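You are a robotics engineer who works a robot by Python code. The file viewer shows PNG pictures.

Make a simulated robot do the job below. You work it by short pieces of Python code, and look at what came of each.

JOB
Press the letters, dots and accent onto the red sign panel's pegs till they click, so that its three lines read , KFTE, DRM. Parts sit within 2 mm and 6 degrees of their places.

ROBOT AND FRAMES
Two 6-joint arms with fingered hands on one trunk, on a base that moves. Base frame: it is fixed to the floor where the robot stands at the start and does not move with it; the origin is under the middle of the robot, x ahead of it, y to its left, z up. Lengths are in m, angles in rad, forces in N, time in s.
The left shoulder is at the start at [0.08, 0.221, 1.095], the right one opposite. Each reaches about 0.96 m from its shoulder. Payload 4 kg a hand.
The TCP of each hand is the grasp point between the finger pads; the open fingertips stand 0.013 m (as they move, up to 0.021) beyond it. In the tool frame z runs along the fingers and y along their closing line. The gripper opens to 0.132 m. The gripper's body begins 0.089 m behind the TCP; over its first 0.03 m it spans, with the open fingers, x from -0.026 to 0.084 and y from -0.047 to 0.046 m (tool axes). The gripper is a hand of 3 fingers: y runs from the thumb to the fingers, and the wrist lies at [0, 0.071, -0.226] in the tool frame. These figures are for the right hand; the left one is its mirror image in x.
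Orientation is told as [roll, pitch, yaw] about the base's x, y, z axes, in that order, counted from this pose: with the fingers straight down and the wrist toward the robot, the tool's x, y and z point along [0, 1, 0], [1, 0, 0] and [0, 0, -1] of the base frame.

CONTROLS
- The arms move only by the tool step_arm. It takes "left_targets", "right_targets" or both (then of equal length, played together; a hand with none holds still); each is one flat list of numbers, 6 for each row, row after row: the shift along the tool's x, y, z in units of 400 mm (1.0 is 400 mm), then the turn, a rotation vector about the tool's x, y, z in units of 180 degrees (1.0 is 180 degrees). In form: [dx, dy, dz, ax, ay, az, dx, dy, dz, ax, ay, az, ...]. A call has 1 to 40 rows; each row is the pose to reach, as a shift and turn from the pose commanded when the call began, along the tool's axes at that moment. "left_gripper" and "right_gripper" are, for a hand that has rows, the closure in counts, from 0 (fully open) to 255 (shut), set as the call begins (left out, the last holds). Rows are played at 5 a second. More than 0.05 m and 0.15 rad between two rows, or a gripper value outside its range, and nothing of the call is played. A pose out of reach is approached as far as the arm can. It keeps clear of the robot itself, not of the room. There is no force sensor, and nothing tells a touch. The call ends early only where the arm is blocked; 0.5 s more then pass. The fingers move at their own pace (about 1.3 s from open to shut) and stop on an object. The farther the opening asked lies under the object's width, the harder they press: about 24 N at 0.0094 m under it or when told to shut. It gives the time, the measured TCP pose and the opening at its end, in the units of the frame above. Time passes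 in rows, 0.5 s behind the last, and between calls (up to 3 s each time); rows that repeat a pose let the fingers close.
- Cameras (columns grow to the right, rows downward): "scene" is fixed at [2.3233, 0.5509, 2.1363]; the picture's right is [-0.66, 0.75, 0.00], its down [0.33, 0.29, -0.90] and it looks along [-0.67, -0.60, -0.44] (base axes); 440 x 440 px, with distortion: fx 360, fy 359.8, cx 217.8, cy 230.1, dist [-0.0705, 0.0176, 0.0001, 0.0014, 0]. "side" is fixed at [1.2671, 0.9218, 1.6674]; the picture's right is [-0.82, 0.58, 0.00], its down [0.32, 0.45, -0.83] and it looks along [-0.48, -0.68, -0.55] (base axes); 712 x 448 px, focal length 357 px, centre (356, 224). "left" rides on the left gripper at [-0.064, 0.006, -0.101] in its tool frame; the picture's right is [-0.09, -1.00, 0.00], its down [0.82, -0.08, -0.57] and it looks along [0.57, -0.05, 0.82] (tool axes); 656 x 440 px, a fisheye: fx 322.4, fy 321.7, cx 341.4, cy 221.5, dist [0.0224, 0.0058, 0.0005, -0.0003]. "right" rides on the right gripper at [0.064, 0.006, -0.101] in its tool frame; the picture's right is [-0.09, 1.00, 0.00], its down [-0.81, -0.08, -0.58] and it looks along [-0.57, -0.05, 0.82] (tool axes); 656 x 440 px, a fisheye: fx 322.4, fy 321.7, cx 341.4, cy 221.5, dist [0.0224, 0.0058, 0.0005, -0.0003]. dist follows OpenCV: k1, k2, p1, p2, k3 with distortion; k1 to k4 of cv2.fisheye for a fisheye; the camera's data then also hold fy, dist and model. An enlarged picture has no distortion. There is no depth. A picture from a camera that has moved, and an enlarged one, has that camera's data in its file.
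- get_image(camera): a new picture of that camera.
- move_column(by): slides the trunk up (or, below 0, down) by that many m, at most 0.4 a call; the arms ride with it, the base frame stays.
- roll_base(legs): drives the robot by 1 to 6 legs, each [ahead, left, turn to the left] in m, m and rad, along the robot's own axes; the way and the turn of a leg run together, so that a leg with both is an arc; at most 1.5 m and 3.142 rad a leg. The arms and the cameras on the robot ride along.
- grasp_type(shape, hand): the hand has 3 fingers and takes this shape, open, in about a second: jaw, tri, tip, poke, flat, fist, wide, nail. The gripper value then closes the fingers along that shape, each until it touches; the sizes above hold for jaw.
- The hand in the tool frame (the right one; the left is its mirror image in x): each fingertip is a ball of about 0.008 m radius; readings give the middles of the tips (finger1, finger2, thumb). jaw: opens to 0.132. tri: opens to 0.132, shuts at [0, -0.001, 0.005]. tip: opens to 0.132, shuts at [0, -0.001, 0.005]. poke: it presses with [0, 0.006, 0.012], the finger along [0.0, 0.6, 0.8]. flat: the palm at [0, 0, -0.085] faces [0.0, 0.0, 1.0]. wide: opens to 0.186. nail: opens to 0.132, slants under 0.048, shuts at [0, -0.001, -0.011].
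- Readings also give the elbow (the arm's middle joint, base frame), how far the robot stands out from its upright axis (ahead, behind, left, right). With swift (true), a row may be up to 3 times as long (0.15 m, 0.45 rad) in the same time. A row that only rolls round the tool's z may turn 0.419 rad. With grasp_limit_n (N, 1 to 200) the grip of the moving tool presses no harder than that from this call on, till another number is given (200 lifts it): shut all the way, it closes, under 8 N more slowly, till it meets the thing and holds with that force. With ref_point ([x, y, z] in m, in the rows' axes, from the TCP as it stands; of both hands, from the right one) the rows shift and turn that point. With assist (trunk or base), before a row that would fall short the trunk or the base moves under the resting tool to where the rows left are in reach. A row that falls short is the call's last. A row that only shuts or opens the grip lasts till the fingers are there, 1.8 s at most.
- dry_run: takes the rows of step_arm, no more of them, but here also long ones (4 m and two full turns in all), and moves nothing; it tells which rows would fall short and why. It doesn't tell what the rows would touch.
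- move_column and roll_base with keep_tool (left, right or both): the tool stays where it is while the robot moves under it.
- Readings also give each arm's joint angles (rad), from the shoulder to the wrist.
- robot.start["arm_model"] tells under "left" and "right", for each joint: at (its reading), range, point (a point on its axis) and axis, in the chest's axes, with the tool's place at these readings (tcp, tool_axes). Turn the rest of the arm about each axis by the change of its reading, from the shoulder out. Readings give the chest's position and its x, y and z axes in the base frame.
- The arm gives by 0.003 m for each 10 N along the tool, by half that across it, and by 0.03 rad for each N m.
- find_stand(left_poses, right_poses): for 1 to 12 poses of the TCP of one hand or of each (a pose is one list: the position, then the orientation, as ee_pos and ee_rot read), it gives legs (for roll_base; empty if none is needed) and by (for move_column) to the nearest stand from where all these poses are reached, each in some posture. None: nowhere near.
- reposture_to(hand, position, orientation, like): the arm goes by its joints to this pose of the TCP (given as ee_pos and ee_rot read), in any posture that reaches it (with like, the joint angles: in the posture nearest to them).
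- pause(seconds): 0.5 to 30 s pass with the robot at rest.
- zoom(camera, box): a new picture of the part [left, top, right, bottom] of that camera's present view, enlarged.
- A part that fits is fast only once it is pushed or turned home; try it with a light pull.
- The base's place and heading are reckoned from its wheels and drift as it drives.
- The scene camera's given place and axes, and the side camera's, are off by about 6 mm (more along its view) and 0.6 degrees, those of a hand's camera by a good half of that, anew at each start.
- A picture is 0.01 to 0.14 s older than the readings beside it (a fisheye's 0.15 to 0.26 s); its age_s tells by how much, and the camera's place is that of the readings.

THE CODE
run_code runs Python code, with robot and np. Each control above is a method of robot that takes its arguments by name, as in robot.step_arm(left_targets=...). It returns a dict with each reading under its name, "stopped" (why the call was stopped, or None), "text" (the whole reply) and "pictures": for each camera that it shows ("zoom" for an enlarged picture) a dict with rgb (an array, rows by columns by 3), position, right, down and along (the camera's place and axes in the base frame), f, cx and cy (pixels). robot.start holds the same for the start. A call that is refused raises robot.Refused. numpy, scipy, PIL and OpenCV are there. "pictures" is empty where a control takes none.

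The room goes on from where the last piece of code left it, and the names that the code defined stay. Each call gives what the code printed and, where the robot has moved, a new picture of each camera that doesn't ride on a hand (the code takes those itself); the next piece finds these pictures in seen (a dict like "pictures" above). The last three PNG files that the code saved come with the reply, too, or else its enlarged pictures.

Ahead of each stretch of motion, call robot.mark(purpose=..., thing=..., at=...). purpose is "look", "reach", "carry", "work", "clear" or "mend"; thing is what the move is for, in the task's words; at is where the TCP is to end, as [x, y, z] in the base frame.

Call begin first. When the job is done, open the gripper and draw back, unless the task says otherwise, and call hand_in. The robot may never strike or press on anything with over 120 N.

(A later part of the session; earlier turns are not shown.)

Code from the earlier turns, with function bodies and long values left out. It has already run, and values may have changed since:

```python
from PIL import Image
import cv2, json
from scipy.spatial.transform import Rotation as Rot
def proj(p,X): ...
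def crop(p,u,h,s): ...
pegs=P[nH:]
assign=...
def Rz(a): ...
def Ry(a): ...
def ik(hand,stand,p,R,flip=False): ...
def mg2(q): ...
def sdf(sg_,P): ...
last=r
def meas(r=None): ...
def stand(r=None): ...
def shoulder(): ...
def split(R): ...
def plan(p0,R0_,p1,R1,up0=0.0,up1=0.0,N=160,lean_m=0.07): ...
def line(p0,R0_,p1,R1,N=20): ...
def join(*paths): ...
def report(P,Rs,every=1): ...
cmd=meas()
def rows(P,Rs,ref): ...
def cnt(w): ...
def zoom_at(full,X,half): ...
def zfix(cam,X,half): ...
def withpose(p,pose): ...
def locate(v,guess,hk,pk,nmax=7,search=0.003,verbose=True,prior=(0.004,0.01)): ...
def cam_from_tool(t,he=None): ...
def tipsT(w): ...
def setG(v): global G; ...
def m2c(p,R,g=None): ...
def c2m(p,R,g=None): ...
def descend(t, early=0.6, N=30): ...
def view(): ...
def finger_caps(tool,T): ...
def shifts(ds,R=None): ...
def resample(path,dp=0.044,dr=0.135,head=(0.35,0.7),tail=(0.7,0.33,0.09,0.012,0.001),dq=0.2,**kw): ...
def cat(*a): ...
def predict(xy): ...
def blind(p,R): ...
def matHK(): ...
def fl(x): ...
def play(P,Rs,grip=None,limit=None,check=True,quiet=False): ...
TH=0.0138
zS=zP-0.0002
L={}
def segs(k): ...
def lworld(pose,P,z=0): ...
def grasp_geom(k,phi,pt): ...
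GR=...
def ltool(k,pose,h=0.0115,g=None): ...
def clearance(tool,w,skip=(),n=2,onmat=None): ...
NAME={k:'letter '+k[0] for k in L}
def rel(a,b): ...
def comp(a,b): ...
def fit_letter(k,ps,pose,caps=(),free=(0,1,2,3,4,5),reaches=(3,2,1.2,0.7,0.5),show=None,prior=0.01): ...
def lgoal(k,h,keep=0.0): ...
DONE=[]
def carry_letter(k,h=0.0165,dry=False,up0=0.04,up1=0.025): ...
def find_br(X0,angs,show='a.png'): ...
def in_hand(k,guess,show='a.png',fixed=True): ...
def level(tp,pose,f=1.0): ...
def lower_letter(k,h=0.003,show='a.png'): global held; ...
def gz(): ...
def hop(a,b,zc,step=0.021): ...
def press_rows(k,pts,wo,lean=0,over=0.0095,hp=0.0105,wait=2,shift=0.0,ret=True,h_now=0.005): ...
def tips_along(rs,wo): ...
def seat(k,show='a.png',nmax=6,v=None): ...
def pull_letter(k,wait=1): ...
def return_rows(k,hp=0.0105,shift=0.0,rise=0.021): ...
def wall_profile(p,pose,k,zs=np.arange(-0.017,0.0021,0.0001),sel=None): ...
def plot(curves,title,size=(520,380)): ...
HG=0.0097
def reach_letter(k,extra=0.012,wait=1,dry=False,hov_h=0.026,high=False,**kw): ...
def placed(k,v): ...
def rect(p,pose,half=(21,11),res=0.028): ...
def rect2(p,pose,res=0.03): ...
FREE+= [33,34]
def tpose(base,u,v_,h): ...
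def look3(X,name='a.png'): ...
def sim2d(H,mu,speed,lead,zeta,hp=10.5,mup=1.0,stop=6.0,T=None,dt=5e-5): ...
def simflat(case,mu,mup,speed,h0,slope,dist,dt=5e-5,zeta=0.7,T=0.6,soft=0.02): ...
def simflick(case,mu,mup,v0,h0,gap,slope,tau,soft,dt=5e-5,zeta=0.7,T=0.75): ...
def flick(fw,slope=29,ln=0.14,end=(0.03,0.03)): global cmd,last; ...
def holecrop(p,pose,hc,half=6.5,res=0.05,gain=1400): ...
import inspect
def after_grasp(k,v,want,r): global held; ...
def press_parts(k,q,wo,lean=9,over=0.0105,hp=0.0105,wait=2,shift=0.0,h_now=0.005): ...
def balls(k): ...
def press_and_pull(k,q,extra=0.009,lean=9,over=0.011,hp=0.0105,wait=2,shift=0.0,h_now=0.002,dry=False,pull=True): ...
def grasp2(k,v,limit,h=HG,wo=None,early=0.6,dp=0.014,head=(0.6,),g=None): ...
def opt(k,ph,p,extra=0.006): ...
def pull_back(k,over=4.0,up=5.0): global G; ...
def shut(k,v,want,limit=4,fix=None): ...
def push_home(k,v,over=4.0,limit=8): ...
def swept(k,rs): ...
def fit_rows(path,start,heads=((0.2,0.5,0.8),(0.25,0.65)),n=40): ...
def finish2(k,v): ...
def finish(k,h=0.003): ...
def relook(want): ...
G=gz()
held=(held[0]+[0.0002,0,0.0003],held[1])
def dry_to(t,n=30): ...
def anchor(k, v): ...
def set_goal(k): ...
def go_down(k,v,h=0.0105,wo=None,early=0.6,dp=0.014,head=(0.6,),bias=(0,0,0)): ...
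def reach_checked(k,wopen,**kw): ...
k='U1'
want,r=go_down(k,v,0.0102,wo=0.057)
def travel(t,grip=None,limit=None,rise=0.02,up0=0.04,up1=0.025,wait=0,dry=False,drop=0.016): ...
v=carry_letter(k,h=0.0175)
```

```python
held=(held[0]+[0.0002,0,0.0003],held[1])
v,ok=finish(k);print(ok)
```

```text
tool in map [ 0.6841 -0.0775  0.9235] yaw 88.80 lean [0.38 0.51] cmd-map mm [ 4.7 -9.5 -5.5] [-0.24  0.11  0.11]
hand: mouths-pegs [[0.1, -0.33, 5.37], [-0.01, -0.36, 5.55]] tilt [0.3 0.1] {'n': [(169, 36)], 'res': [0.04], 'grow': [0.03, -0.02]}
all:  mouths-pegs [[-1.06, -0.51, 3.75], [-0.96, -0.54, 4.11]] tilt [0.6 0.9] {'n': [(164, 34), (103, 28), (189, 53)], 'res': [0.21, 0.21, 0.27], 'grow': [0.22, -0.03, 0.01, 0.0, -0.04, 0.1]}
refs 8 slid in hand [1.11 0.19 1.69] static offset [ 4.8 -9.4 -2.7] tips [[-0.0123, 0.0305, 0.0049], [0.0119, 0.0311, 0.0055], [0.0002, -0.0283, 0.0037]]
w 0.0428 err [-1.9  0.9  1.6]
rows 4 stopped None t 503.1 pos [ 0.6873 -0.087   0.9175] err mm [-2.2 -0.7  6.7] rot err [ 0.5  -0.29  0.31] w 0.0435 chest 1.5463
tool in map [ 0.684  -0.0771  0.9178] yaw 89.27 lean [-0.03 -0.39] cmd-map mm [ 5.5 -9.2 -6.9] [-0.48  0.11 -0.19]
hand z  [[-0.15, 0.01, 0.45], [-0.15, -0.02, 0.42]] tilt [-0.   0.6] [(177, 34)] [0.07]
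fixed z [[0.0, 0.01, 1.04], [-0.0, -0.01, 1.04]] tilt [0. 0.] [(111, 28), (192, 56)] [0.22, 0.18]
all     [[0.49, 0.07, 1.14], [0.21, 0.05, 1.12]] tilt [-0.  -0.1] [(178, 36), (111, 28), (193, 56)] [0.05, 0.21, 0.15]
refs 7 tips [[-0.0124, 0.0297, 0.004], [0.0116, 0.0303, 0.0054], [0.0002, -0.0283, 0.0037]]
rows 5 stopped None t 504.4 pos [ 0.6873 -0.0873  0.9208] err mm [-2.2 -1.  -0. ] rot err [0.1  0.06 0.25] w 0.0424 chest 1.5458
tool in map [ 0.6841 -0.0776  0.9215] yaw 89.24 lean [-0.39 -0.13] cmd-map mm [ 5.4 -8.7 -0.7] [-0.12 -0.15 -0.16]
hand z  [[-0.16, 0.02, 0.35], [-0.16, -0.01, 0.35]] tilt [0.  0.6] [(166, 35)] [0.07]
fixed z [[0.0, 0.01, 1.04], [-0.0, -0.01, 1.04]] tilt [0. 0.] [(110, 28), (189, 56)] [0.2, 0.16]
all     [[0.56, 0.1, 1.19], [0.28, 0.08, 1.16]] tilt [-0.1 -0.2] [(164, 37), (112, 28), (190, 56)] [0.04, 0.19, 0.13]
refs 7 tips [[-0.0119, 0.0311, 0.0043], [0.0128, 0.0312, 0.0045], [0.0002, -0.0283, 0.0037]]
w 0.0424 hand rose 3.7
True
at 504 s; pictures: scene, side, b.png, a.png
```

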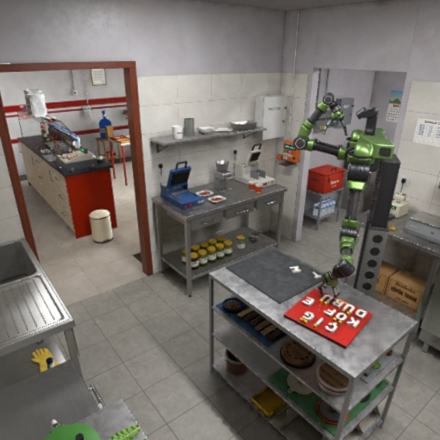

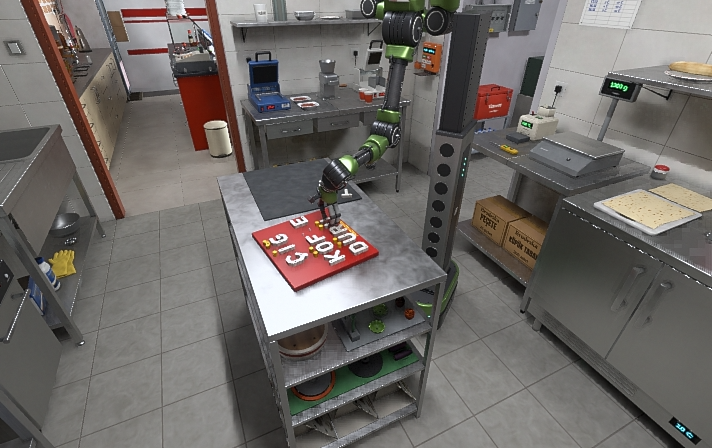

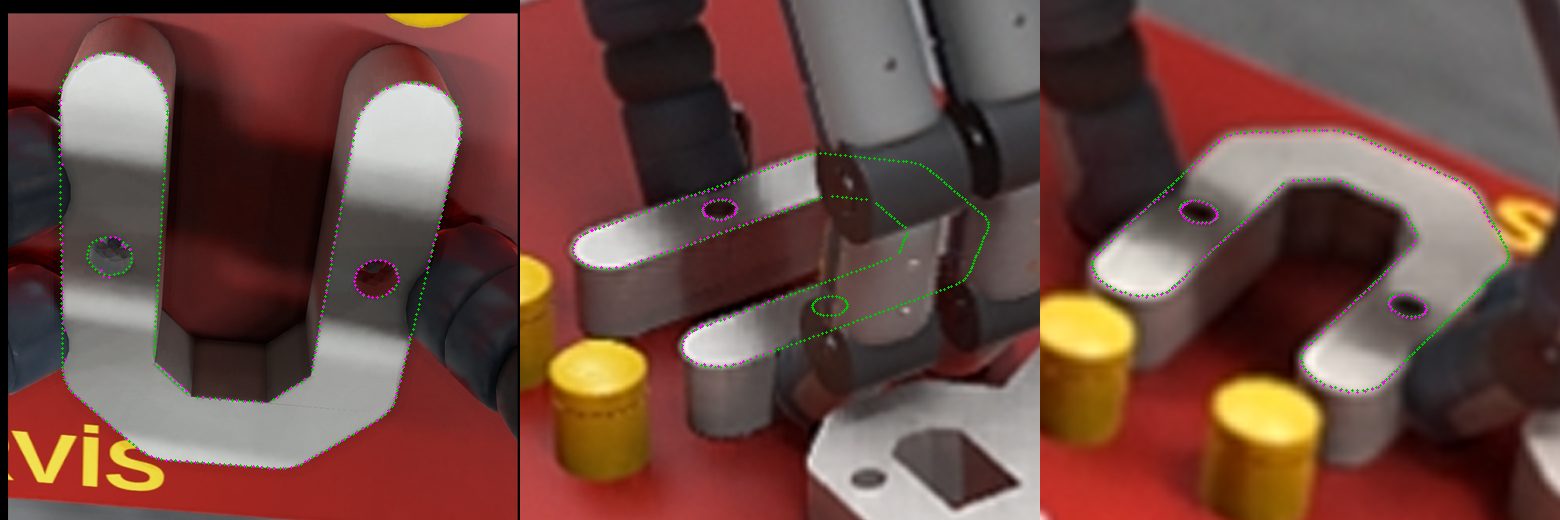

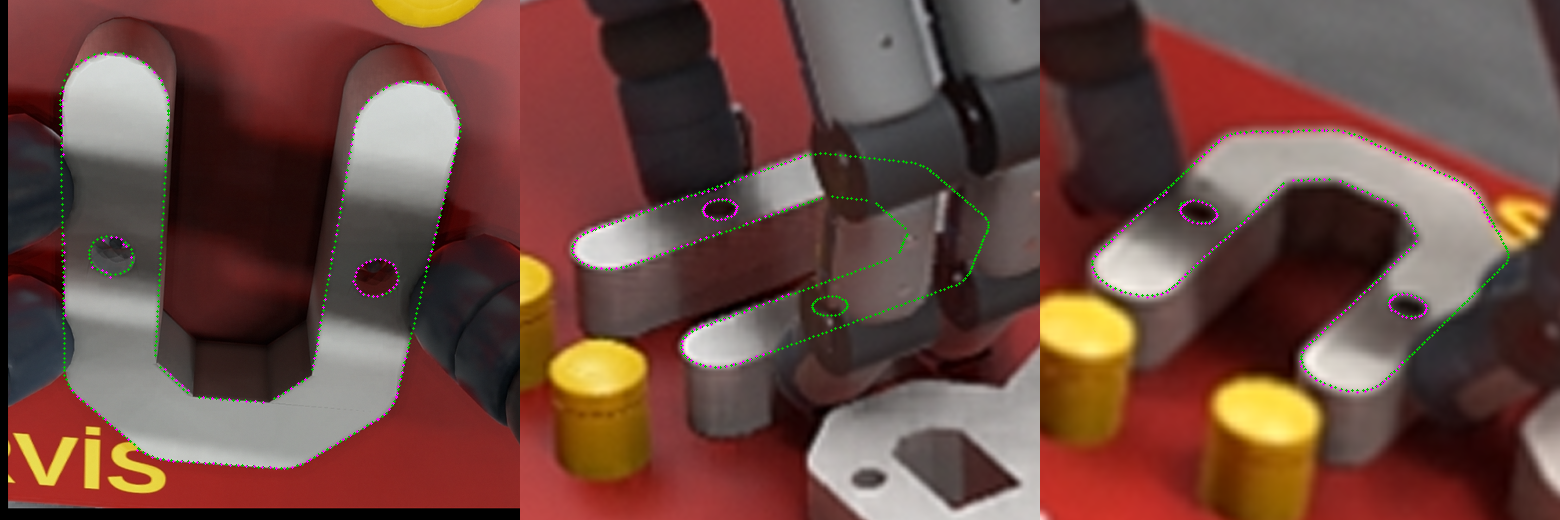

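```python
placed('U1',v)
a=robot.zoom(camera='side',box=[330,150,560,380])['pictures']['zoom']['rgb'];b=robot.zoom(camera='scene',box=[290,190,440,340])['pictures']['zoom']['rgb']
Image.fromarray(np.hstack([cv2.resize(a,(760,760)),cv2.resize(b,(760,760))])).save('cmp.png')
s0=stand();print(s0,last['stands out'])
def as_now(t,s1):
    Rd=Rz(s0[2]-s1[2]);return np.r_[s0[0],s0[1],0]+Rd@(t[0]-np.r_[s1[0],s1[1],0]),Rd@t[1]
def legs2stand(l):
    c,s_=np.cos(s0[2]),np.sin(s0[2]);return (s0[0]+c*l[0]-s_*l[1],s0[1]+s_*l[0]+c*l[1],s0[2]+l[2],s0[3])
tp_=blind(*ltool('T',L['T']['mat'],HG))
for l in[(0.05,0,0),(0.1,0,0),(0.06,-0.03,0),(0.08,-0.04,0),(0,-0.06,0),(0,-0.1,0),(-0.03,-0.08,0),(0,0,-0.15),(0,0,-0.25),(0,0,-0.35),(0.04,-0.03,-0.15)]:
    s1=legs2stand(l)
    m=[round(float(min(mg2(ik('left',s1,blind(*t)[0]+[0,0,dz],t[1])) for dz in(-0.006,0.03))),2) for k_ in('T','M') for t in(ltool(k_,L[k_]['mat']),ltool(k_,L[k_]['goal']))]
    print(l,np.round(s1[:3],3),m,dry_to(as_now(tp_,s1))[1][:120])
```

```text
(0.0491, -0.2022, -1.134, 1.5458) [0.529, 0.29, 0.716, 0.326]
(0.05, 0, 0) [ 0.07  -0.248 -1.134] [0.4, 0.17, 0.25, 0.36] left hand would fall short: row 7 (row 7: the arm would meet the robot's body; short by 0.021 m and 0.035 rad; no clear 
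(0.1, 0, 0) [ 0.091 -0.293 -1.134] [0.38, 0.12, 0.18, 0.44] every row is in reach
(0.06, -0.03, 0) [ 0.047 -0.269 -1.134] [0.42, 0.21, 0.19, 0.4] every row is in reach
(0.08, -0.04, 0) [ 0.047 -0.292 -1.134] [0.43, 0.21, 0.14, 0.44] every row is in reach
(0, -0.06, 0) [-0.005 -0.228 -1.134] [0.34, 0.08, 0.22, 0.37] left hand would fall short: row 7 (row 7: the arm would meet the robot's body; short by 0.004 m and 0.017 rad; the last 
(0, -0.1, 0) [-0.042 -0.245 -1.134] [0.44, -1.0, 0.18, 0.42] every row is in reach
(-0.03, -0.08, 0) [-0.036 -0.209 -1.134] [0.26, -1.0, 0.24, 0.37] every row is in reach
(0, 0, -0.15) [ 0.049 -0.202 -1.284] [0.38, 0.21, 0.25, 0.35] every row is in reach
(0, 0, -0.25) [ 0.049 -0.202 -1.384] [0.42, 0.07, 0.2, 0.39] every row is in reach
(0, 0, -0.35) [ 0.049 -0.202 -1.484] [0.21, -0.07, 0.15, 0.29] every row is in reach
(0.04, -0.03, -0.15) [ 0.039 -0.251 -1.284] [0.39, 0.13, 0.15, 0.43] every row is in reach
at 504 s; pictures: scene, side, cmp.png
```

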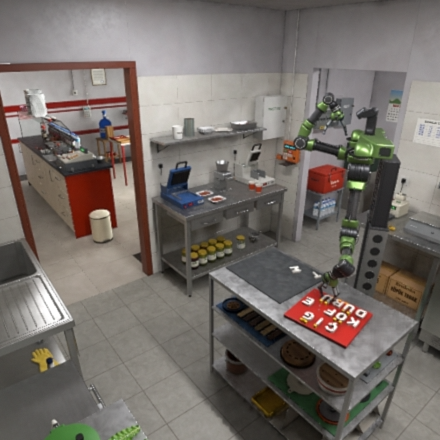

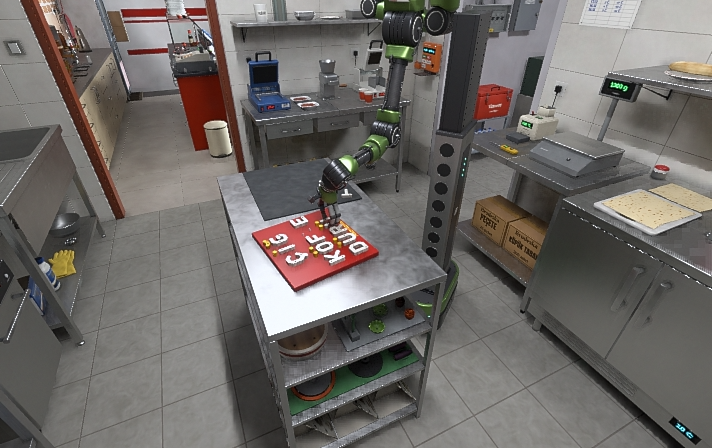

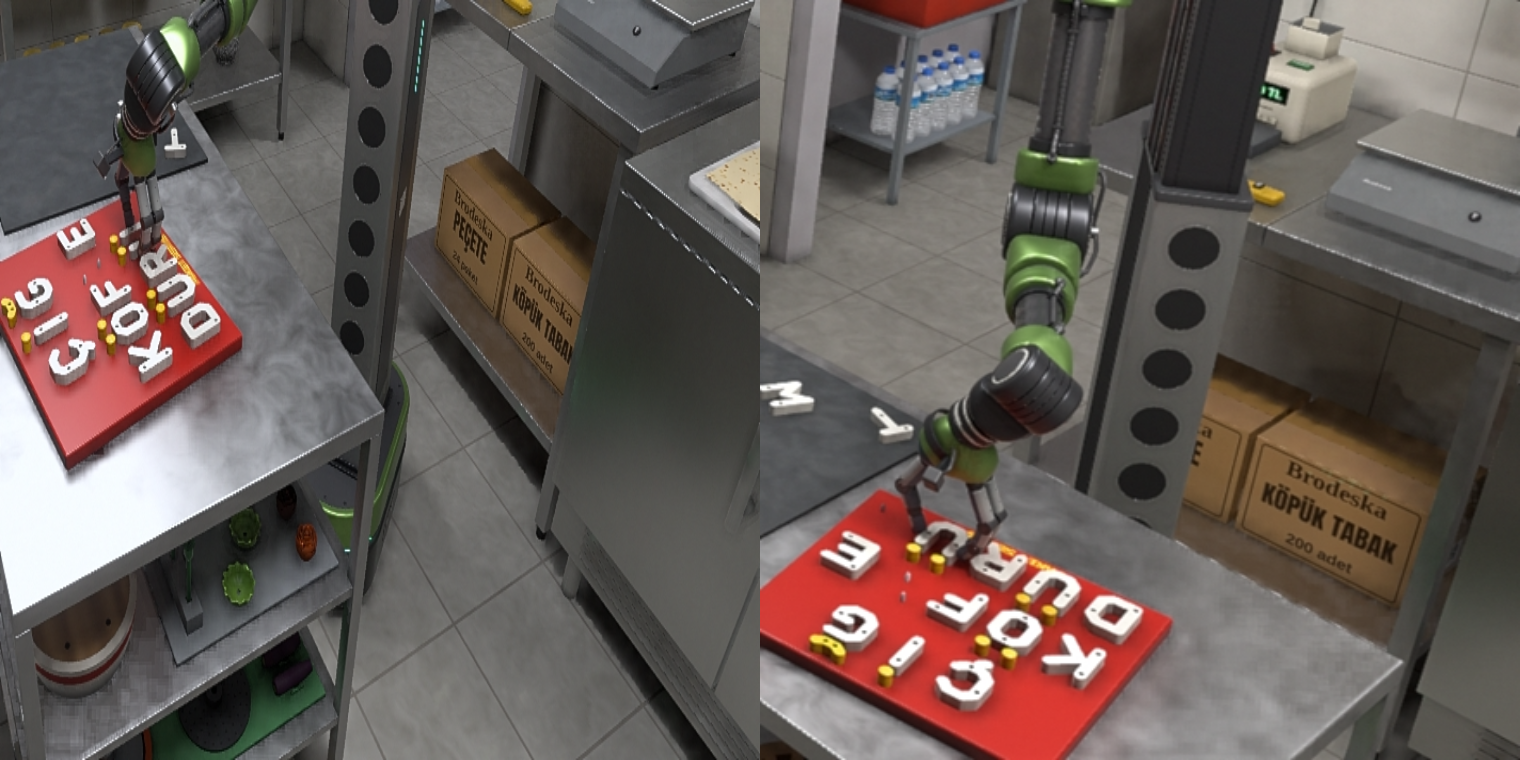

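```python
print(clearance(c2m(*cmd),0.047,['U1'],2));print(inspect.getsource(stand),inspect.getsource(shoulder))
robot.mark(purpose='clear',thing=NAME['U1'],at=fl(cmd[0]+[0,0,0.045]))
play(*shifts([(0,0,8),(0,0,28),(0,0,45)]),grip=cnt(0.047))
b0=last['robot x, y, heading'];e0=meas()[0]-cmd[0]
robot.mark(purpose='reach',thing=NAME['T'],at=fl(tp_[0]))
r=robot.roll_base(legs=[[0,0,-0.18]]);last=r;b1=r['robot x, y, heading'];Rd=Rz(b1[2]-b0[2])
cmd=(np.r_[b1[:2],0]+Rd@(cmd[0]-np.r_[b0[:2],0]),Rd@cmd[1])
print(b0,b1,r['stopped'],r['clock'],'err before',(e0*1000).round(1),'after',((meas()[0]-cmd[0])*1000).round(1),np.degrees(Rot.from_matrix(meas()[1]@cmd[1].T).as_rotvec()).round(2),stand())
k='T';rs=reach_letter(k,wait=0,dry=True,rise=0.0,up0=0.0)
```

```text
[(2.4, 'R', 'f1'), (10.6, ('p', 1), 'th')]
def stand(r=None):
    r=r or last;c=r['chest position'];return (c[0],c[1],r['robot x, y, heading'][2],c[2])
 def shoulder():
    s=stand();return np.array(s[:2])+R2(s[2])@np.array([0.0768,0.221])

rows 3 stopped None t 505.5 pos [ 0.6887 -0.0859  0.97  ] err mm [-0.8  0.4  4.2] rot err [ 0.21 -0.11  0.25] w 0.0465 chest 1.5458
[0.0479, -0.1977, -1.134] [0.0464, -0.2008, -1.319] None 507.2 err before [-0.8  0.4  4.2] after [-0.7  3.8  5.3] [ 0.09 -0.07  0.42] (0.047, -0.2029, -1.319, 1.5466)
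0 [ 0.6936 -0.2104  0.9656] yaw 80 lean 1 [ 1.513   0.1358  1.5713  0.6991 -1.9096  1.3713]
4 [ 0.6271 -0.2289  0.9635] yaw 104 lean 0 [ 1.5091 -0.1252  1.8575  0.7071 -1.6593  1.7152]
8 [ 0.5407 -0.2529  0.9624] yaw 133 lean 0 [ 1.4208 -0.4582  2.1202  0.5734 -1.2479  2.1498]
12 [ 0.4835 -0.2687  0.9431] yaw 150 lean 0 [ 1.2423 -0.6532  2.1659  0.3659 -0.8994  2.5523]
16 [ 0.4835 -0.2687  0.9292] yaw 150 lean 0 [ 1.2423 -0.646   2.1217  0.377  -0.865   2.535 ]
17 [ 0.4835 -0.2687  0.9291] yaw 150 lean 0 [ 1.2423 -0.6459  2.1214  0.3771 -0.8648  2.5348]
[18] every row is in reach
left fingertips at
at 507 s; pictures: scene, side
```

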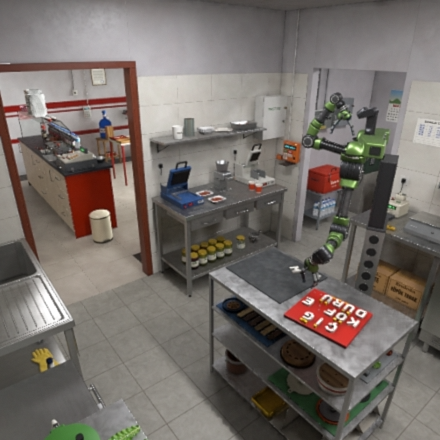

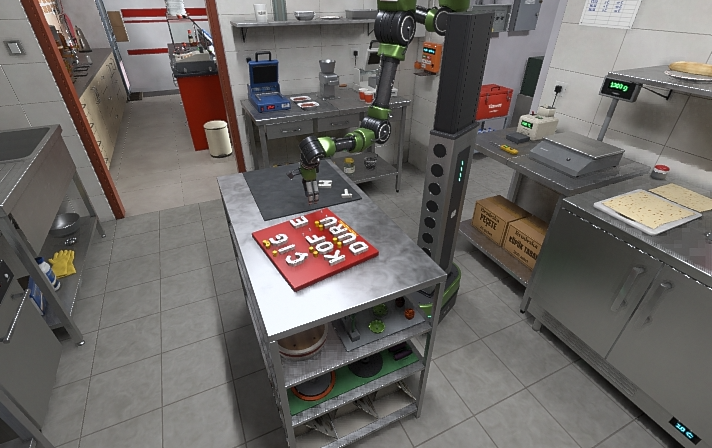

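```python
w=view();guess=cam_from_tool((cmd[0]-predict(cmd[0][:2])+[0,0.002,0.002],cmd[1]))
locate(w,guess,matHK()+[(a,b) for a in DONE for b in(0,1)],FREE,nmax=9,search=0.006,prior=(0.006,0.008));setG(w);print((predict(cmd[0][:2])*1000).round(1),FREE)
Image.fromarray(w['full']['rgb']).save('a.png')
```

```text
seen 0:0.08 R.0:0.07 R.1:0.03 U2.0:0.02 U1.1:0.14 E.1:0.02 U1.1:0.16 E.0:0.10 8:0.14 9:0.04 O.0:0.07 F.0:0.04 F.1:0.10 E.0:0.05 E.1:0.15 R.0:0.06 R.1:0.03 U2.0:0.01 U2.1:0.04 D.0:0.04 D.1:0.05
tool in map [ 0.696  -0.1948  0.97  ] yaw 78.82 lean [-0.42 -0.25] cmd-map mm [  1.5 -14.5  -4.2] [-0.13  0.06 -0.34]
[  4.8 -10.5  -3.1] [0, 1, 8, 9]
at 507 s; pictures: a.png
```

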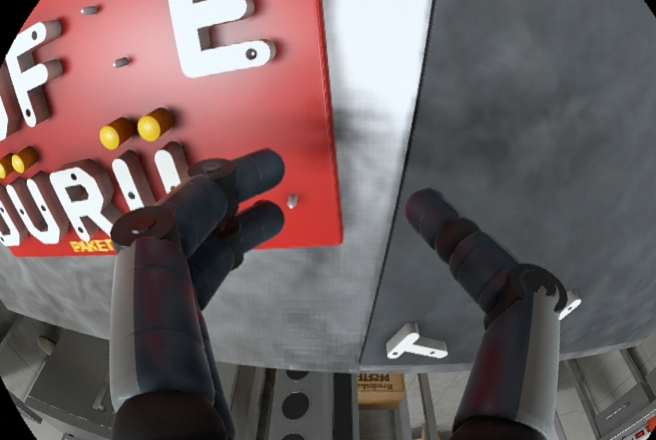

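```python
_predict=predict;DELTA=np.array([-0.002,-0.0028,0.0])
def predict(xy): return _predict(xy)+DELTA
def learn(v): pass
v=reach_checked(k,0.040,rise=0.0,up0=0.0);print(((G['pc']-G['pm']-_predict(G['pm'][:2]))*1000).round(1))
```

```text
0 [ 0.6936 -0.2105  0.9656] yaw 80 lean 1 [ 1.5129  0.1356  1.5714  0.6991 -1.9095  1.3715]
4 [ 0.6264 -0.2298  0.9635] yaw 104 lean 0 [ 1.5068 -0.1276  1.8599  0.7067 -1.6564  1.7186]
8 [ 0.5389 -0.255   0.9623] yaw 133 lean 0 [ 1.4106 -0.4646  2.1241  0.5683 -1.2379  2.1615]
12 [ 0.4815 -0.2715  0.9432] yaw 150 lean 0 [ 1.2214 -0.6582  2.1682  0.3523 -0.8896  2.5762]
16 [ 0.4815 -0.2715  0.9292] yaw 150 lean 0 [ 1.2214 -0.6508  2.1237  0.3632 -0.8548  2.5592]
17 [ 0.4815 -0.2715  0.9291] yaw 150 lean 0 [ 1.2214 -0.6507  2.1234  0.3632 -0.8546  2.5591]
[18] every row is in reach
left fingertips at
rows 18 stopped None t 511.6 pos [ 0.4831 -0.2696  0.9327] err mm [1.6 1.9 3.6] rot err [ 0.1  -0.06  0.29] w 0.0392 chest 1.5469
seen T.0:0.09 T.1:0.08 M.1:0.03
tool in map [ 0.4809 -0.2599  0.9341] yaw 150.00 lean [0.01 0.  ] cmd-map mm [  0.6 -11.7  -5. ] [-0.01 -0.   -0.24]
letter seen off by mm [-0.1  -0.14 -0.3 ] [ 0.    0.   -0.26] {'n': [(118, 56)], 'res': [0.3], 'grow': [0.32, -0.03]}
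hover off by [ 1.  -2.3  2.2]
holes moved [[0.09, 0.03], [-0.08, -0.01]] spacing 38.26 pegs 38.34
goal angle -0.98
on plane: off [-0.03 -0.04  0.  ] -0.11 nodes moved 0.35 r 6.12
free fit off [-0.02 -0.03 -0.06] [-0.16  0.06  0.  ] {'n': [(126, 56)], 'res': [0.03], 'grow': [0.03, -0.02]}
[[-16.8, 23.8], [-0.3, -23.6], [-0.1, 23.8], [16.7, 23.6]] [[-13.91, 23.81], [-0.21, -11.91]]
[-3.  -0.5 -2.2]
at 512 s; pictures: scene, side, a.png
```

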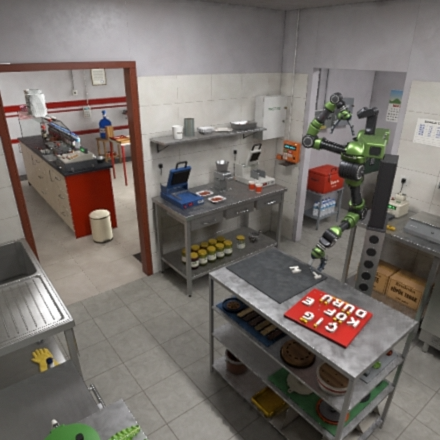

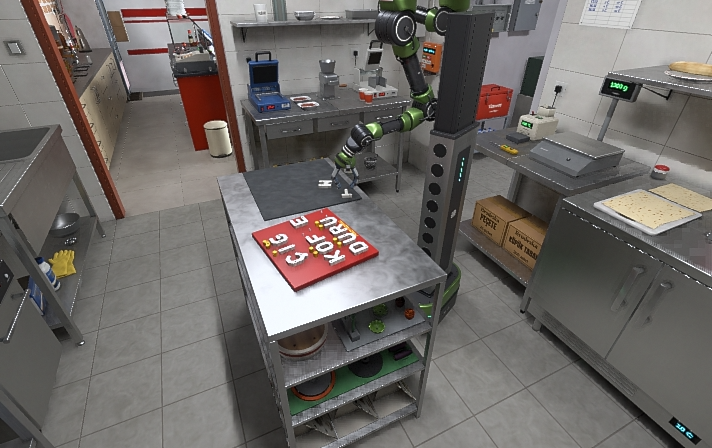

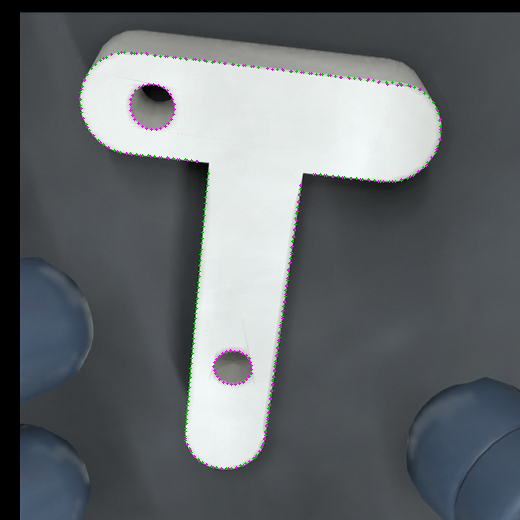

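```python
GR[k]=grasp_geom(k,90,(0,-5.3));print(GR[k])
want=ltool(k,v['letter'],0.0104);t=m2c(*want);rs=resample(descend(t),dp=0.014,head=(0.6,),tail=(0.5,0.1))
txt=robot.dry_run(left_targets=rows(rs[0],rs[1],cmd))['text'];print(txt[:200]);assert txt.startswith('every row')
want,r=go_down(k,v,0.0104,wo=0.024)
if r['stopped'] is None:
    w=shut(k,v,want,4)
    DELTA=np.array([-0.0022,-0.002,-0.0005])
    rs=carry_letter(k,h=0.018,dry=True);print(len(rs[0]),swept(k,rs))
```

```text
{'phi': 90, 'c': array([-0.725, -5.3  ]), 'w': np.float64(0.010950000000005232), 'ang': (0, 0, 0), 'df': np.float64(-0.1)}
every row is in reach
left fingertips at the last pose, as now bent (base frame): [[0.464, -0.241, 0.9], [0.452, -0.262, 0.9], [0.507, -0.28, 0.9]]
rows 4 stopped None t 512.8 pos [ 0.4836 -0.2658  0.9046] err mm [2.9 2.9 3. ] rot err [ 0.11 -0.06  0.64] w 0.0228 chest 1.5469
rows 1 stopped None t 514.0 pos [ 0.4834 -0.2658  0.9045] err mm [2.7 2.9 2.9] rot err [ 0.11 -0.06  0.64] w 0.009 chest 1.5469
nothing seen
tool in map [ 0.4801 -0.257   0.9066] yaw 149.66 lean [0. 0.] cmd-map mm [  0.6 -11.7  -5. ] [-0.01 -0.   -0.24]
off wanted [-0.  0.  0.] 0 tips [[-0.0124, 0.0135, 0.0045], [0.012, 0.0132, 0.0053], [-0.0001, -0.0136, 0.0045]]
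letter moved [-0.65 -2.27  0.58] [-0.2  0.2  0.2] {'n': [(114, 56)], 'res': [0.04], 'grow': [0.05, -0.02]}
ball centres over its bottom [9.9 8.9 9.8] width 0.009
balls [[-14.8, 9.5, -3.9], [-14.5, -14.9, -4.9], [12.3, -2.9, -4.0]] gap [ 0.4  0.3 -1.5] normals deg [-90. 180.  -0.]
nails over its bottom 1.3
0 [ 0.4807 -0.2687  0.9101] yaw 149 lean 0 [ 1.2362 -0.6426  2.0623  0.3975 -0.8138  2.5041]
4 [ 0.5797 -0.2088  0.9585] yaw 136 lean 0 [ 1.5628 -0.3411  2.0285  0.6012 -1.3218  2.0796]
8 [ 0.712  -0.1287  0.9631] yaw 106 lean 0 [ 1.6902  0.1573  1.5373  0.706  -1.7239  1.5756]
12 [ 0.7788 -0.0882  0.9478] yaw 89 lean 0 [ 1.7057  0.4512  1.0711  0.6507 -1.7871  1.2171]
16 [ 0.7788 -0.0882  0.9335] yaw 89 lean 0 [ 1.7057  0.4605  1.0141  0.6449 -1.749   1.1877]
17 [ 0.7788 -0.0882  0.9334] yaw 89 lean 0 [ 1.7057  0.4605  1.0137  0.6449 -1.7487  1.1875]
[18] every row is in reach
left fingertips at
18 [-6, 15, 30, 38, 43, 46, 48, 48, 48, 46, 43, 39, 32, 25, 21, 19, 18, 18]
at 514 s; pictures: scene, side, b.png
```

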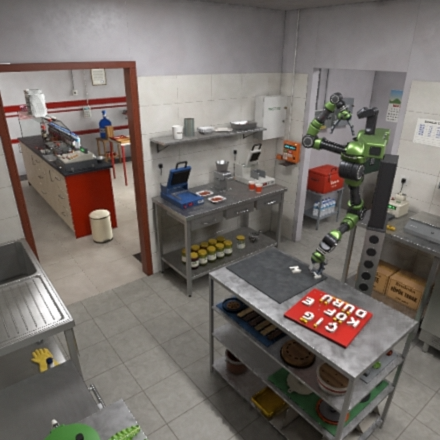

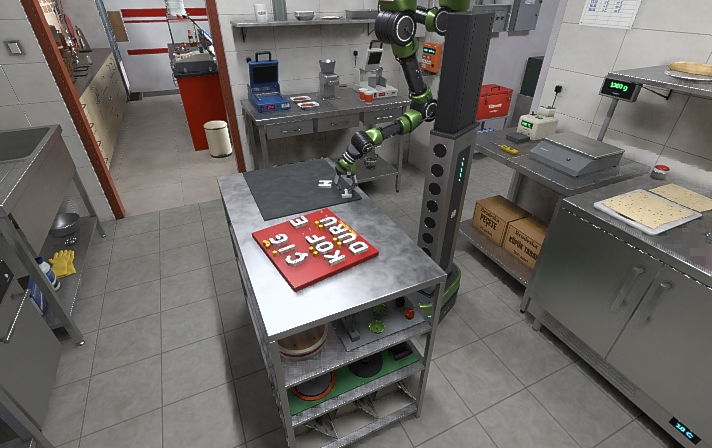

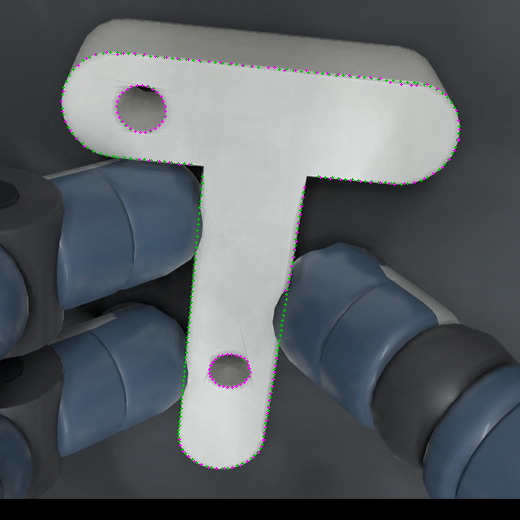

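```python
v=carry_letter(k,h=0.018);print(last['left_gripper_width']);balls(k);print(held[0]*1000,clearance(lgoal(k,0.001),0.010,[k],3))
```

```text
rows 18 stopped None t 518.7 pos [ 0.7796 -0.083   0.9366] err mm [0.8 5.2 3.2] rot err [-0.05 -0.28  0.25] w 0.005 chest 1.5472
tool in map [ 0.7762 -0.073   0.9377] yaw 89.05 lean [-0.01 -0.48] cmd-map mm [  2.6 -15.3  -4.4] [-0.01  0.19 -0.2 ]
hand: mouths-pegs [[11.23, 1.78, 37.35], [10.53, 7.62, 29.48]] tilt [ -1.4 -12.3] {'n': [(23, 9)], 'res': [0.17], 'grow': [-0.14, 0.08]}
all:  mouths-pegs [[10.77, 1.92, 37.08], [9.53, 9.46, 30.51]] tilt [ 0.7 -9.9] {'n': [(20, 11), (5, 0), (28, 1)], 'res': [0.19, 0.25, 0.25], 'grow': [-0.16, -0.04, -0.03, 0.0, -0.11, 0.02]}
refs 9 slid in hand [ -6.18   2.81 -13.18] static offset [  3.1 -11.1  -3.3] tips [[-0.0122, 0.0084, 0.0038], [0.0123, 0.0088, 0.0041], [-0.0003, -0.0103, 0.0034]]
0.005
balls [[-6.6, -1.1, -16.8], [-2.1, -24.9, -13.1], [14.1, -8.7, -14.2]] gap [ -7.6 -11.8   0.3] normals deg [ 180. -146.   -0.]
[ -9.1963   1.5019 -12.6627] [(3.8, 'E', 'th'), (10.5, ('D', 5), 'f2'), (15.4, 'F', 'f1')]
at 519 s; pictures: scene, side, a.png
```

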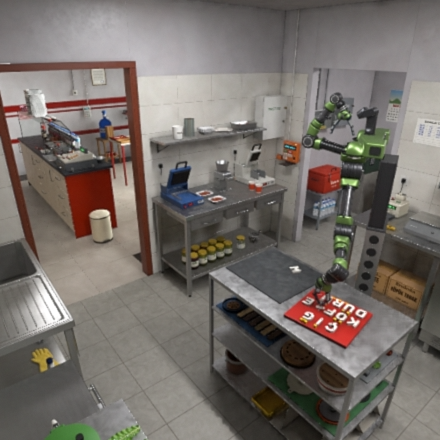

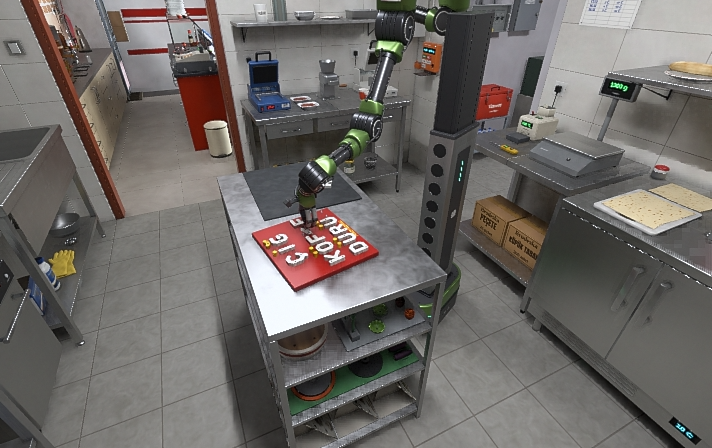

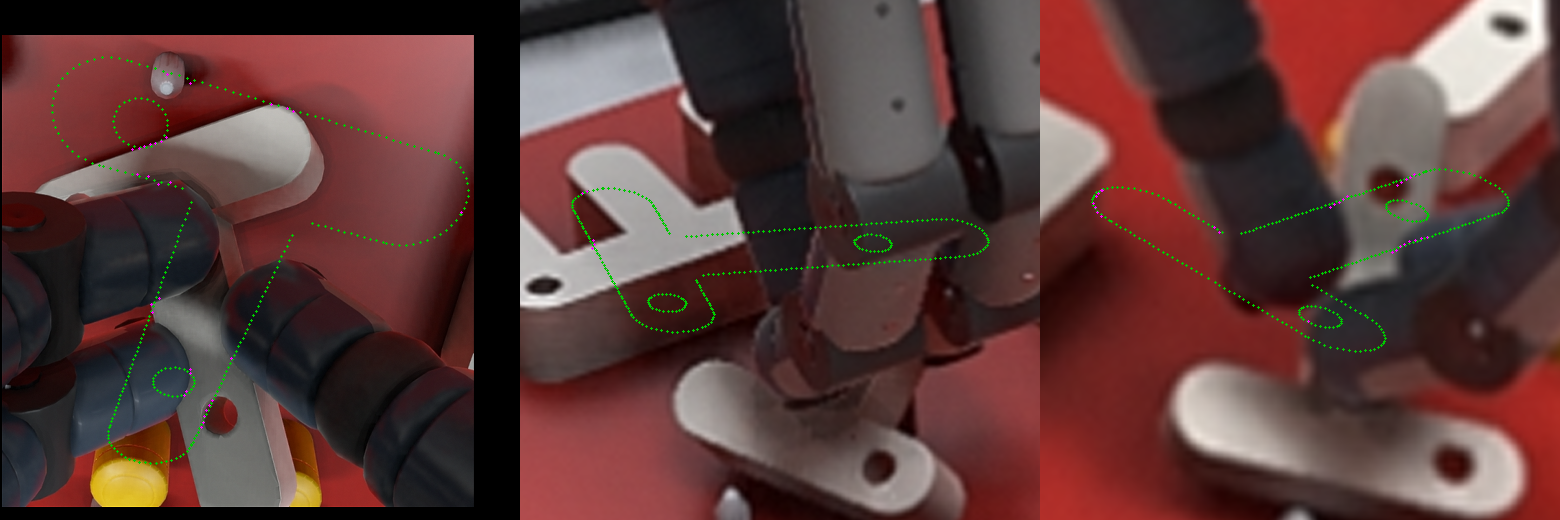

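```python
X=v['tool'][0]+[0,0,-0.015]
def three(X,r=0.055,name='cmp.png',pose=None):
    w=view();guess=pose or cam_from_tool(c2m(*cmd));w['pose']=guess
    w['lz']=zoom_at(withpose(w['full'],guess),X,140);w['ps']=[withpose(w['lz'],guess),zfix('side',X,37),zfix('scene',X,36)]
    Image.fromarray(np.hstack([cv2.resize(crop(p,proj(p,X)[0],r*p['f']/np.linalg.norm(p['position']-X),4),(640,640)) for p in w['ps']])).save(name);return w
w=three(X);print(last['left_fingertips'],w['full'].get('age_s'))
```

```text
[[-0.0122, 0.0084, 0.0038], [0.0123, 0.0088, 0.0041], [-0.0003, -0.0103, 0.0034]] 0.228
at 519 s; pictures: cmp.png
```

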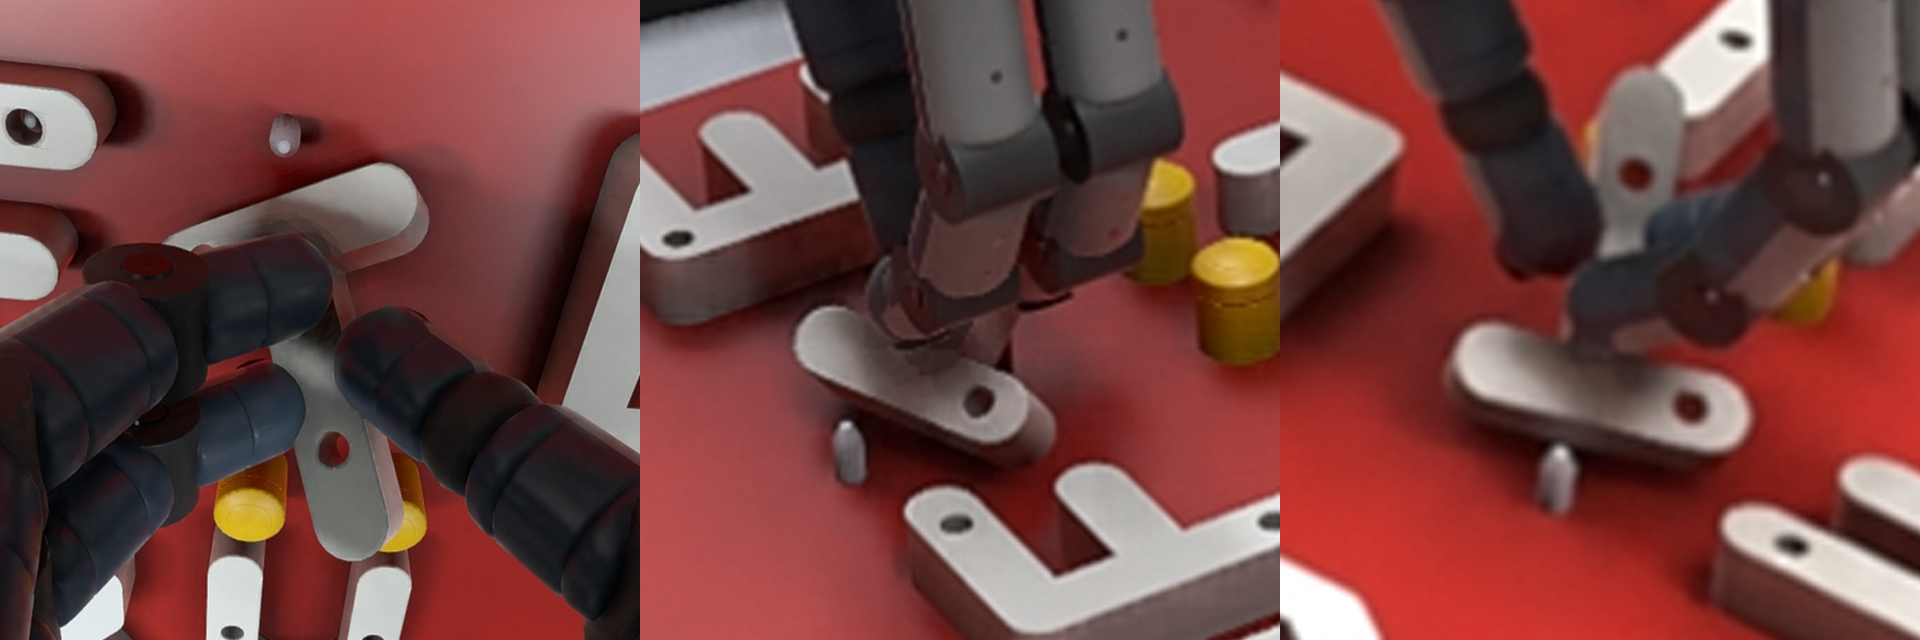

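```python
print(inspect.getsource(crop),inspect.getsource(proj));print(pegs[[8,9]],assign['T'])
def unpix(w,i,xy,X,r=0.055):
    p=w['ps'][i];c=proj(p,X)[0];h=r*p['f']/np.linalg.norm(p['position']-X);q=c+(np.array(xy)-[640*i+320,320])/320*h
    d=p['along']+p['right']*(q[0]-p['cx'])/p['f']+p['down']*(q[1]-p['cy'])/p['f'];return p['position'],d/np.linalg.norm(d)
def tri(rays):
    A=sum(np.eye(3)-np.outer(d,d) for o,d in rays);b=sum((np.eye(3)-np.outer(d,d))@o for o,d in rays);x=np.linalg.solve(A,b)
    return x,[round(float(np.linalg.norm(np.cross(x-o,d))*1000),1) for o,d in rays]
hA=tri([unpix(w,1,(980,402),X),unpix(w,2,(1691,408),X)]);hB=tri([unpix(w,0,(334,450),X),unpix(w,2,(1636,174),X)])
eR=tri([unpix(w,0,(382,200),X),unpix(w,1,(832,340),X),unpix(w,2,(1492,358),X)]);print(hA,hB,eR, tri([unpix(w,0,(284,147),X),unpix(w,1,(848,423),X),unpix(w,2,(1560,447),X)]))
M=np.array([[-13.9,23.8,0],[-0.2,-11.9,0],[16.7,23.7,0]])/1000;Wp=np.array([hA[0],hB[0],eR[0]])
R_,_=Rot.align_vectors(Wp-Wp.mean(0),M-M.mean(0));R_=R_.as_matrix();g0=(Wp.mean(0)-R_@M.mean(0),R_)
caps=finger_caps(v['tool'],last['left_fingertips'])
pT,info=fit_letter('T',w['ps'],g0,caps,show='a.png',reaches=(2.5,1.5,1,0.6,0.5));print(pT[0],pT[1].round(2),info)
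```

```text
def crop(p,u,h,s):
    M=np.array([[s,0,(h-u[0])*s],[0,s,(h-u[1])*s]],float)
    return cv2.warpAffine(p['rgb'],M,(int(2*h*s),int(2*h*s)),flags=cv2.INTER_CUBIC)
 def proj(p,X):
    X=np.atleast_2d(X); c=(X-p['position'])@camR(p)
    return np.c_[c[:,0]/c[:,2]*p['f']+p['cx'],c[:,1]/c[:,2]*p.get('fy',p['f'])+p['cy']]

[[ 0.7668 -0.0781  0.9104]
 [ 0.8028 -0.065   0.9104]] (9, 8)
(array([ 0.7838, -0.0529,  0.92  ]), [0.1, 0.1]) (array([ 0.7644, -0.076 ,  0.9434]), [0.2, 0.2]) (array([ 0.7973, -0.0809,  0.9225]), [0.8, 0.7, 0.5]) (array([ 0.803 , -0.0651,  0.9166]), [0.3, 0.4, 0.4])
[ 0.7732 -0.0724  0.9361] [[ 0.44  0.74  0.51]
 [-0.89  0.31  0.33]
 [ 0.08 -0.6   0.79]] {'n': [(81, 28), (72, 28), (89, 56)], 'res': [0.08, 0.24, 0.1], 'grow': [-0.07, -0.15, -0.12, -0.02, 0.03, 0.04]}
at 519 s; pictures: a.png
```

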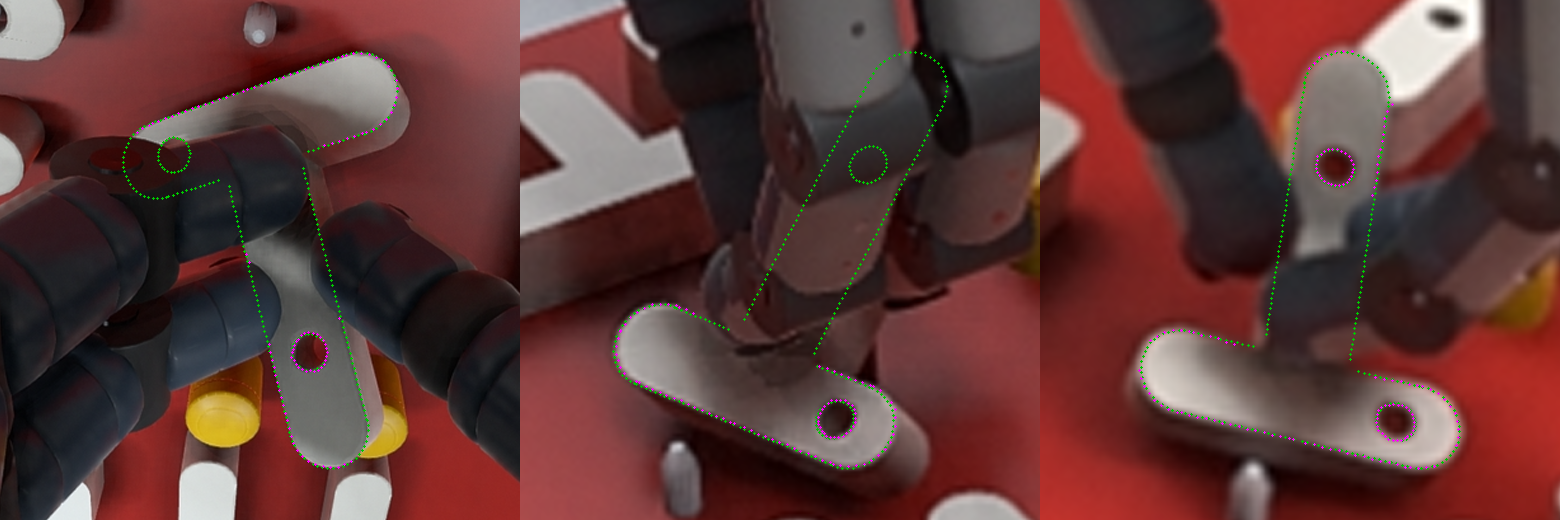

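```python
held=rel(v['tool'],pT);balls('T')
th_=np.linspace(0,2*np.pi,24,endpoint=False);ring=np.c_[np.cos(th_),np.sin(th_)]*6.12
for nm,n in zip(('left','foot','mid','right'),L['T']['nodes']):
    W=lworld(pT,n+ring,-TH);i=W[:,2].argmin();print(nm,W[i].round(4),'over panel %.1f'%((W[i,2]-zS)*1000))
def in_letter(P,q): return (np.atleast_2d(P)-q[0])@q[1]*1000
for i in(8,9):
    b=in_letter(np.r_[pegs[i,:2],0.9166],pT);print('peg tip',i,b.round(1),sdf(segs('T'),b[:,:2])[0].round(1))
print('tips in map',(v['tool'][0]+np.array(last['left_fingertips'])@v['tool'][1].T).round(4))
for wv in(0.005,0.02,0.03): print(wv,tipsT(wv).round(4).tolist())
```

```text
balls [[-0.1, 14.9, 8.8], [-11.8, -2.5, -3.9], [11.0, 0.0, -3.3]] gap [-14.   -2.4  -2.8] normals deg [180. 180.  -0.]
left [ 0.7799 -0.0513  0.9056] over panel 1.2
foot [ 0.7523 -0.0808  0.9356] over panel 31.2
mid [ 0.7873 -0.0663  0.9071] over panel 2.7
right [ 0.7946 -0.0813  0.9086] over panel 4.2
peg tip 8 [[  0.6   5.2 -20.6]] [-5.2]
peg tip 9 [[ 4.9 35.8  2.1]] [6.1]
tips in map [[ 0.7886 -0.0648  0.934 ]
 [ 0.7641 -0.0639  0.9335]
 [ 0.7764 -0.0833  0.9343]]
0.005 [[-0.0116, 0.0105, 0.0048], [0.0116, 0.0105, 0.0046], [0.0, -0.0115, 0.004]]
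0.02 [[-0.0116, 0.018, 0.0048], [0.0116, 0.018, 0.0046], [0.0, -0.019, 0.004]]
0.03 [[-0.0116, 0.023, 0.0048], [0.0116, 0.023, 0.0046], [0.0, -0.024, 0.004]]
at 519 s; pictures: none, as the robot has not moved
```

```python
k='T';hov=lgoal(k,0.019);tgt=m2c(*hov);print(hov[0],np.degrees(split(hov[1])[0]),np.degrees(split(hov[1])[1]))
pin=np.mean(np.array(last['left_fingertips'])[1:],0)
def swing(c0,c1,N=60,lift=0.009):
    s=np.linspace(0,1,N);rv=Rot.from_matrix(c1[1]@c0[1].T).as_rotvec();a=c0[0]+c0[1]@pin;b=c1[0]+c1[1]@pin
    hr=np.clip((s-0.06)/0.8,0,1);hx=np.clip((s-0.35)/0.55,0,1);hx=3*hx**2-2*hx**3
    z=a[2]+(b[2]-a[2])*s+lift*np.minimum(1,s/0.14)*np.clip((1-s)/0.3,0,1)
    Rs=[Rot.from_rotvec(rv*h).as_matrix()@c0[1] for h in hr]
    return np.array([np.r_[a[:2]+(b-a)[:2]*x,zz]-R@pin for x,zz,R in zip(hx,z,Rs)]),Rs
rs=resample(swing(cmd,tgt),dp=0.006,dr=0.09,head=(0.6,),tail=(0.6,0.3,0.1,0.02))
def tclear(q):
    d=[]
    for i in(8,9):
        P=np.array([np.r_[pegs[i,:2],z] for z in(0.9166,0.913,0.909)]);b=in_letter(P,q);s_=sdf(segs('T'),b[:,:2])[0]
        d.append(round(float((np.hypot(np.clip(s_,0,None),np.clip(np.maximum(b[:,2],-13.8-b[:,2]),0,None))-[0.8,2.4,2.4]).min()),1))
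    low=min(lworld(q,n+ring,-TH)[:,2].min() for n in L['T']['nodes']);return d,round(float(low-zS)*1000,1)
for p,R in zip(*rs):
    tm=c2m(p,R);print(p.round(4),'lean %.0f'%np.degrees(np.linalg.norm(split(R)[1])),tclear(comp(tm,held)),round(mg2(ik('left',stand(),p,R)),2))
print(robot.dry_run(left_targets=rows(rs[0],rs[1],cmd))['text'][:200])
print(clearance(lgoal(k,0.0005),0.005,[k],3),clearance(lgoal(k,0.0005),0.02,[k],3))
```

```text
[ 0.7798 -0.0805  0.9399] 63.15985688831304 [  4.3337 -37.5686   0.    ]
[ 0.7788 -0.0883  0.9368] lean 0 ([8.7, 7.4], 4.7) 0.16
[ 0.7786 -0.0886  0.9424] lean 4 ([13.6, 10.6], 11.1) 0.16
[ 0.7783 -0.089   0.943 ] lean 8 ([14.4, 10.4], 12.8) 0.16
[ 0.778  -0.0893  0.9434] lean 12 ([14.9, 9.9], 14.4) 0.16
[ 0.7778 -0.0898  0.9437] lean 16 ([15.3, 9.1], 16.2) 0.16
[ 0.7783 -0.0907  0.9439] lean 20 ([15.7, 8.4], 18.2) 0.16
[ 0.7793 -0.092   0.9441] lean 24 ([16.0, 8.6], 20.3) 0.15
[ 0.7806 -0.0933  0.9443] lean 28 ([16.1, 9.9], 22.5) 0.15
[ 0.7816 -0.0946  0.9431] lean 32 ([14.4, 10.9], 23.4) 0.14
[ 0.7822 -0.0955  0.9406] lean 36 ([11.3, 10.4], 23.3) 0.14
[ 0.7823 -0.0958  0.938 ] lean 38 ([8.4, 8.4], 21.4) 0.13
[ 0.7823 -0.0958  0.9362] lean 38 ([6.7, 6.7], 19.7) 0.13
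[ 0.7823 -0.0958  0.9357] lean 38 ([6.1, 6.1], 19.1) 0.13
[ 0.7823 -0.0958  0.9356] lean 38 ([6.0, 6.0], 19.0) 0.13
every row is in reach
left fingertips at the last pose, as now bent (base frame): [[0.796, -0.089, 0.945], [0.78, -0.077, 0.933], [0.781, -0.099, 0.934]]
[(7.5, 'E', 'th'), (20.9, ('D', 4), 'th'), (23.3, 'F', 'f2')] [(2.3, 'E', 'th'), (19.5, 'F', 'f2'), (20.9, ('D', 4), 'th')]
at 519 s; pictures: scene, side
```

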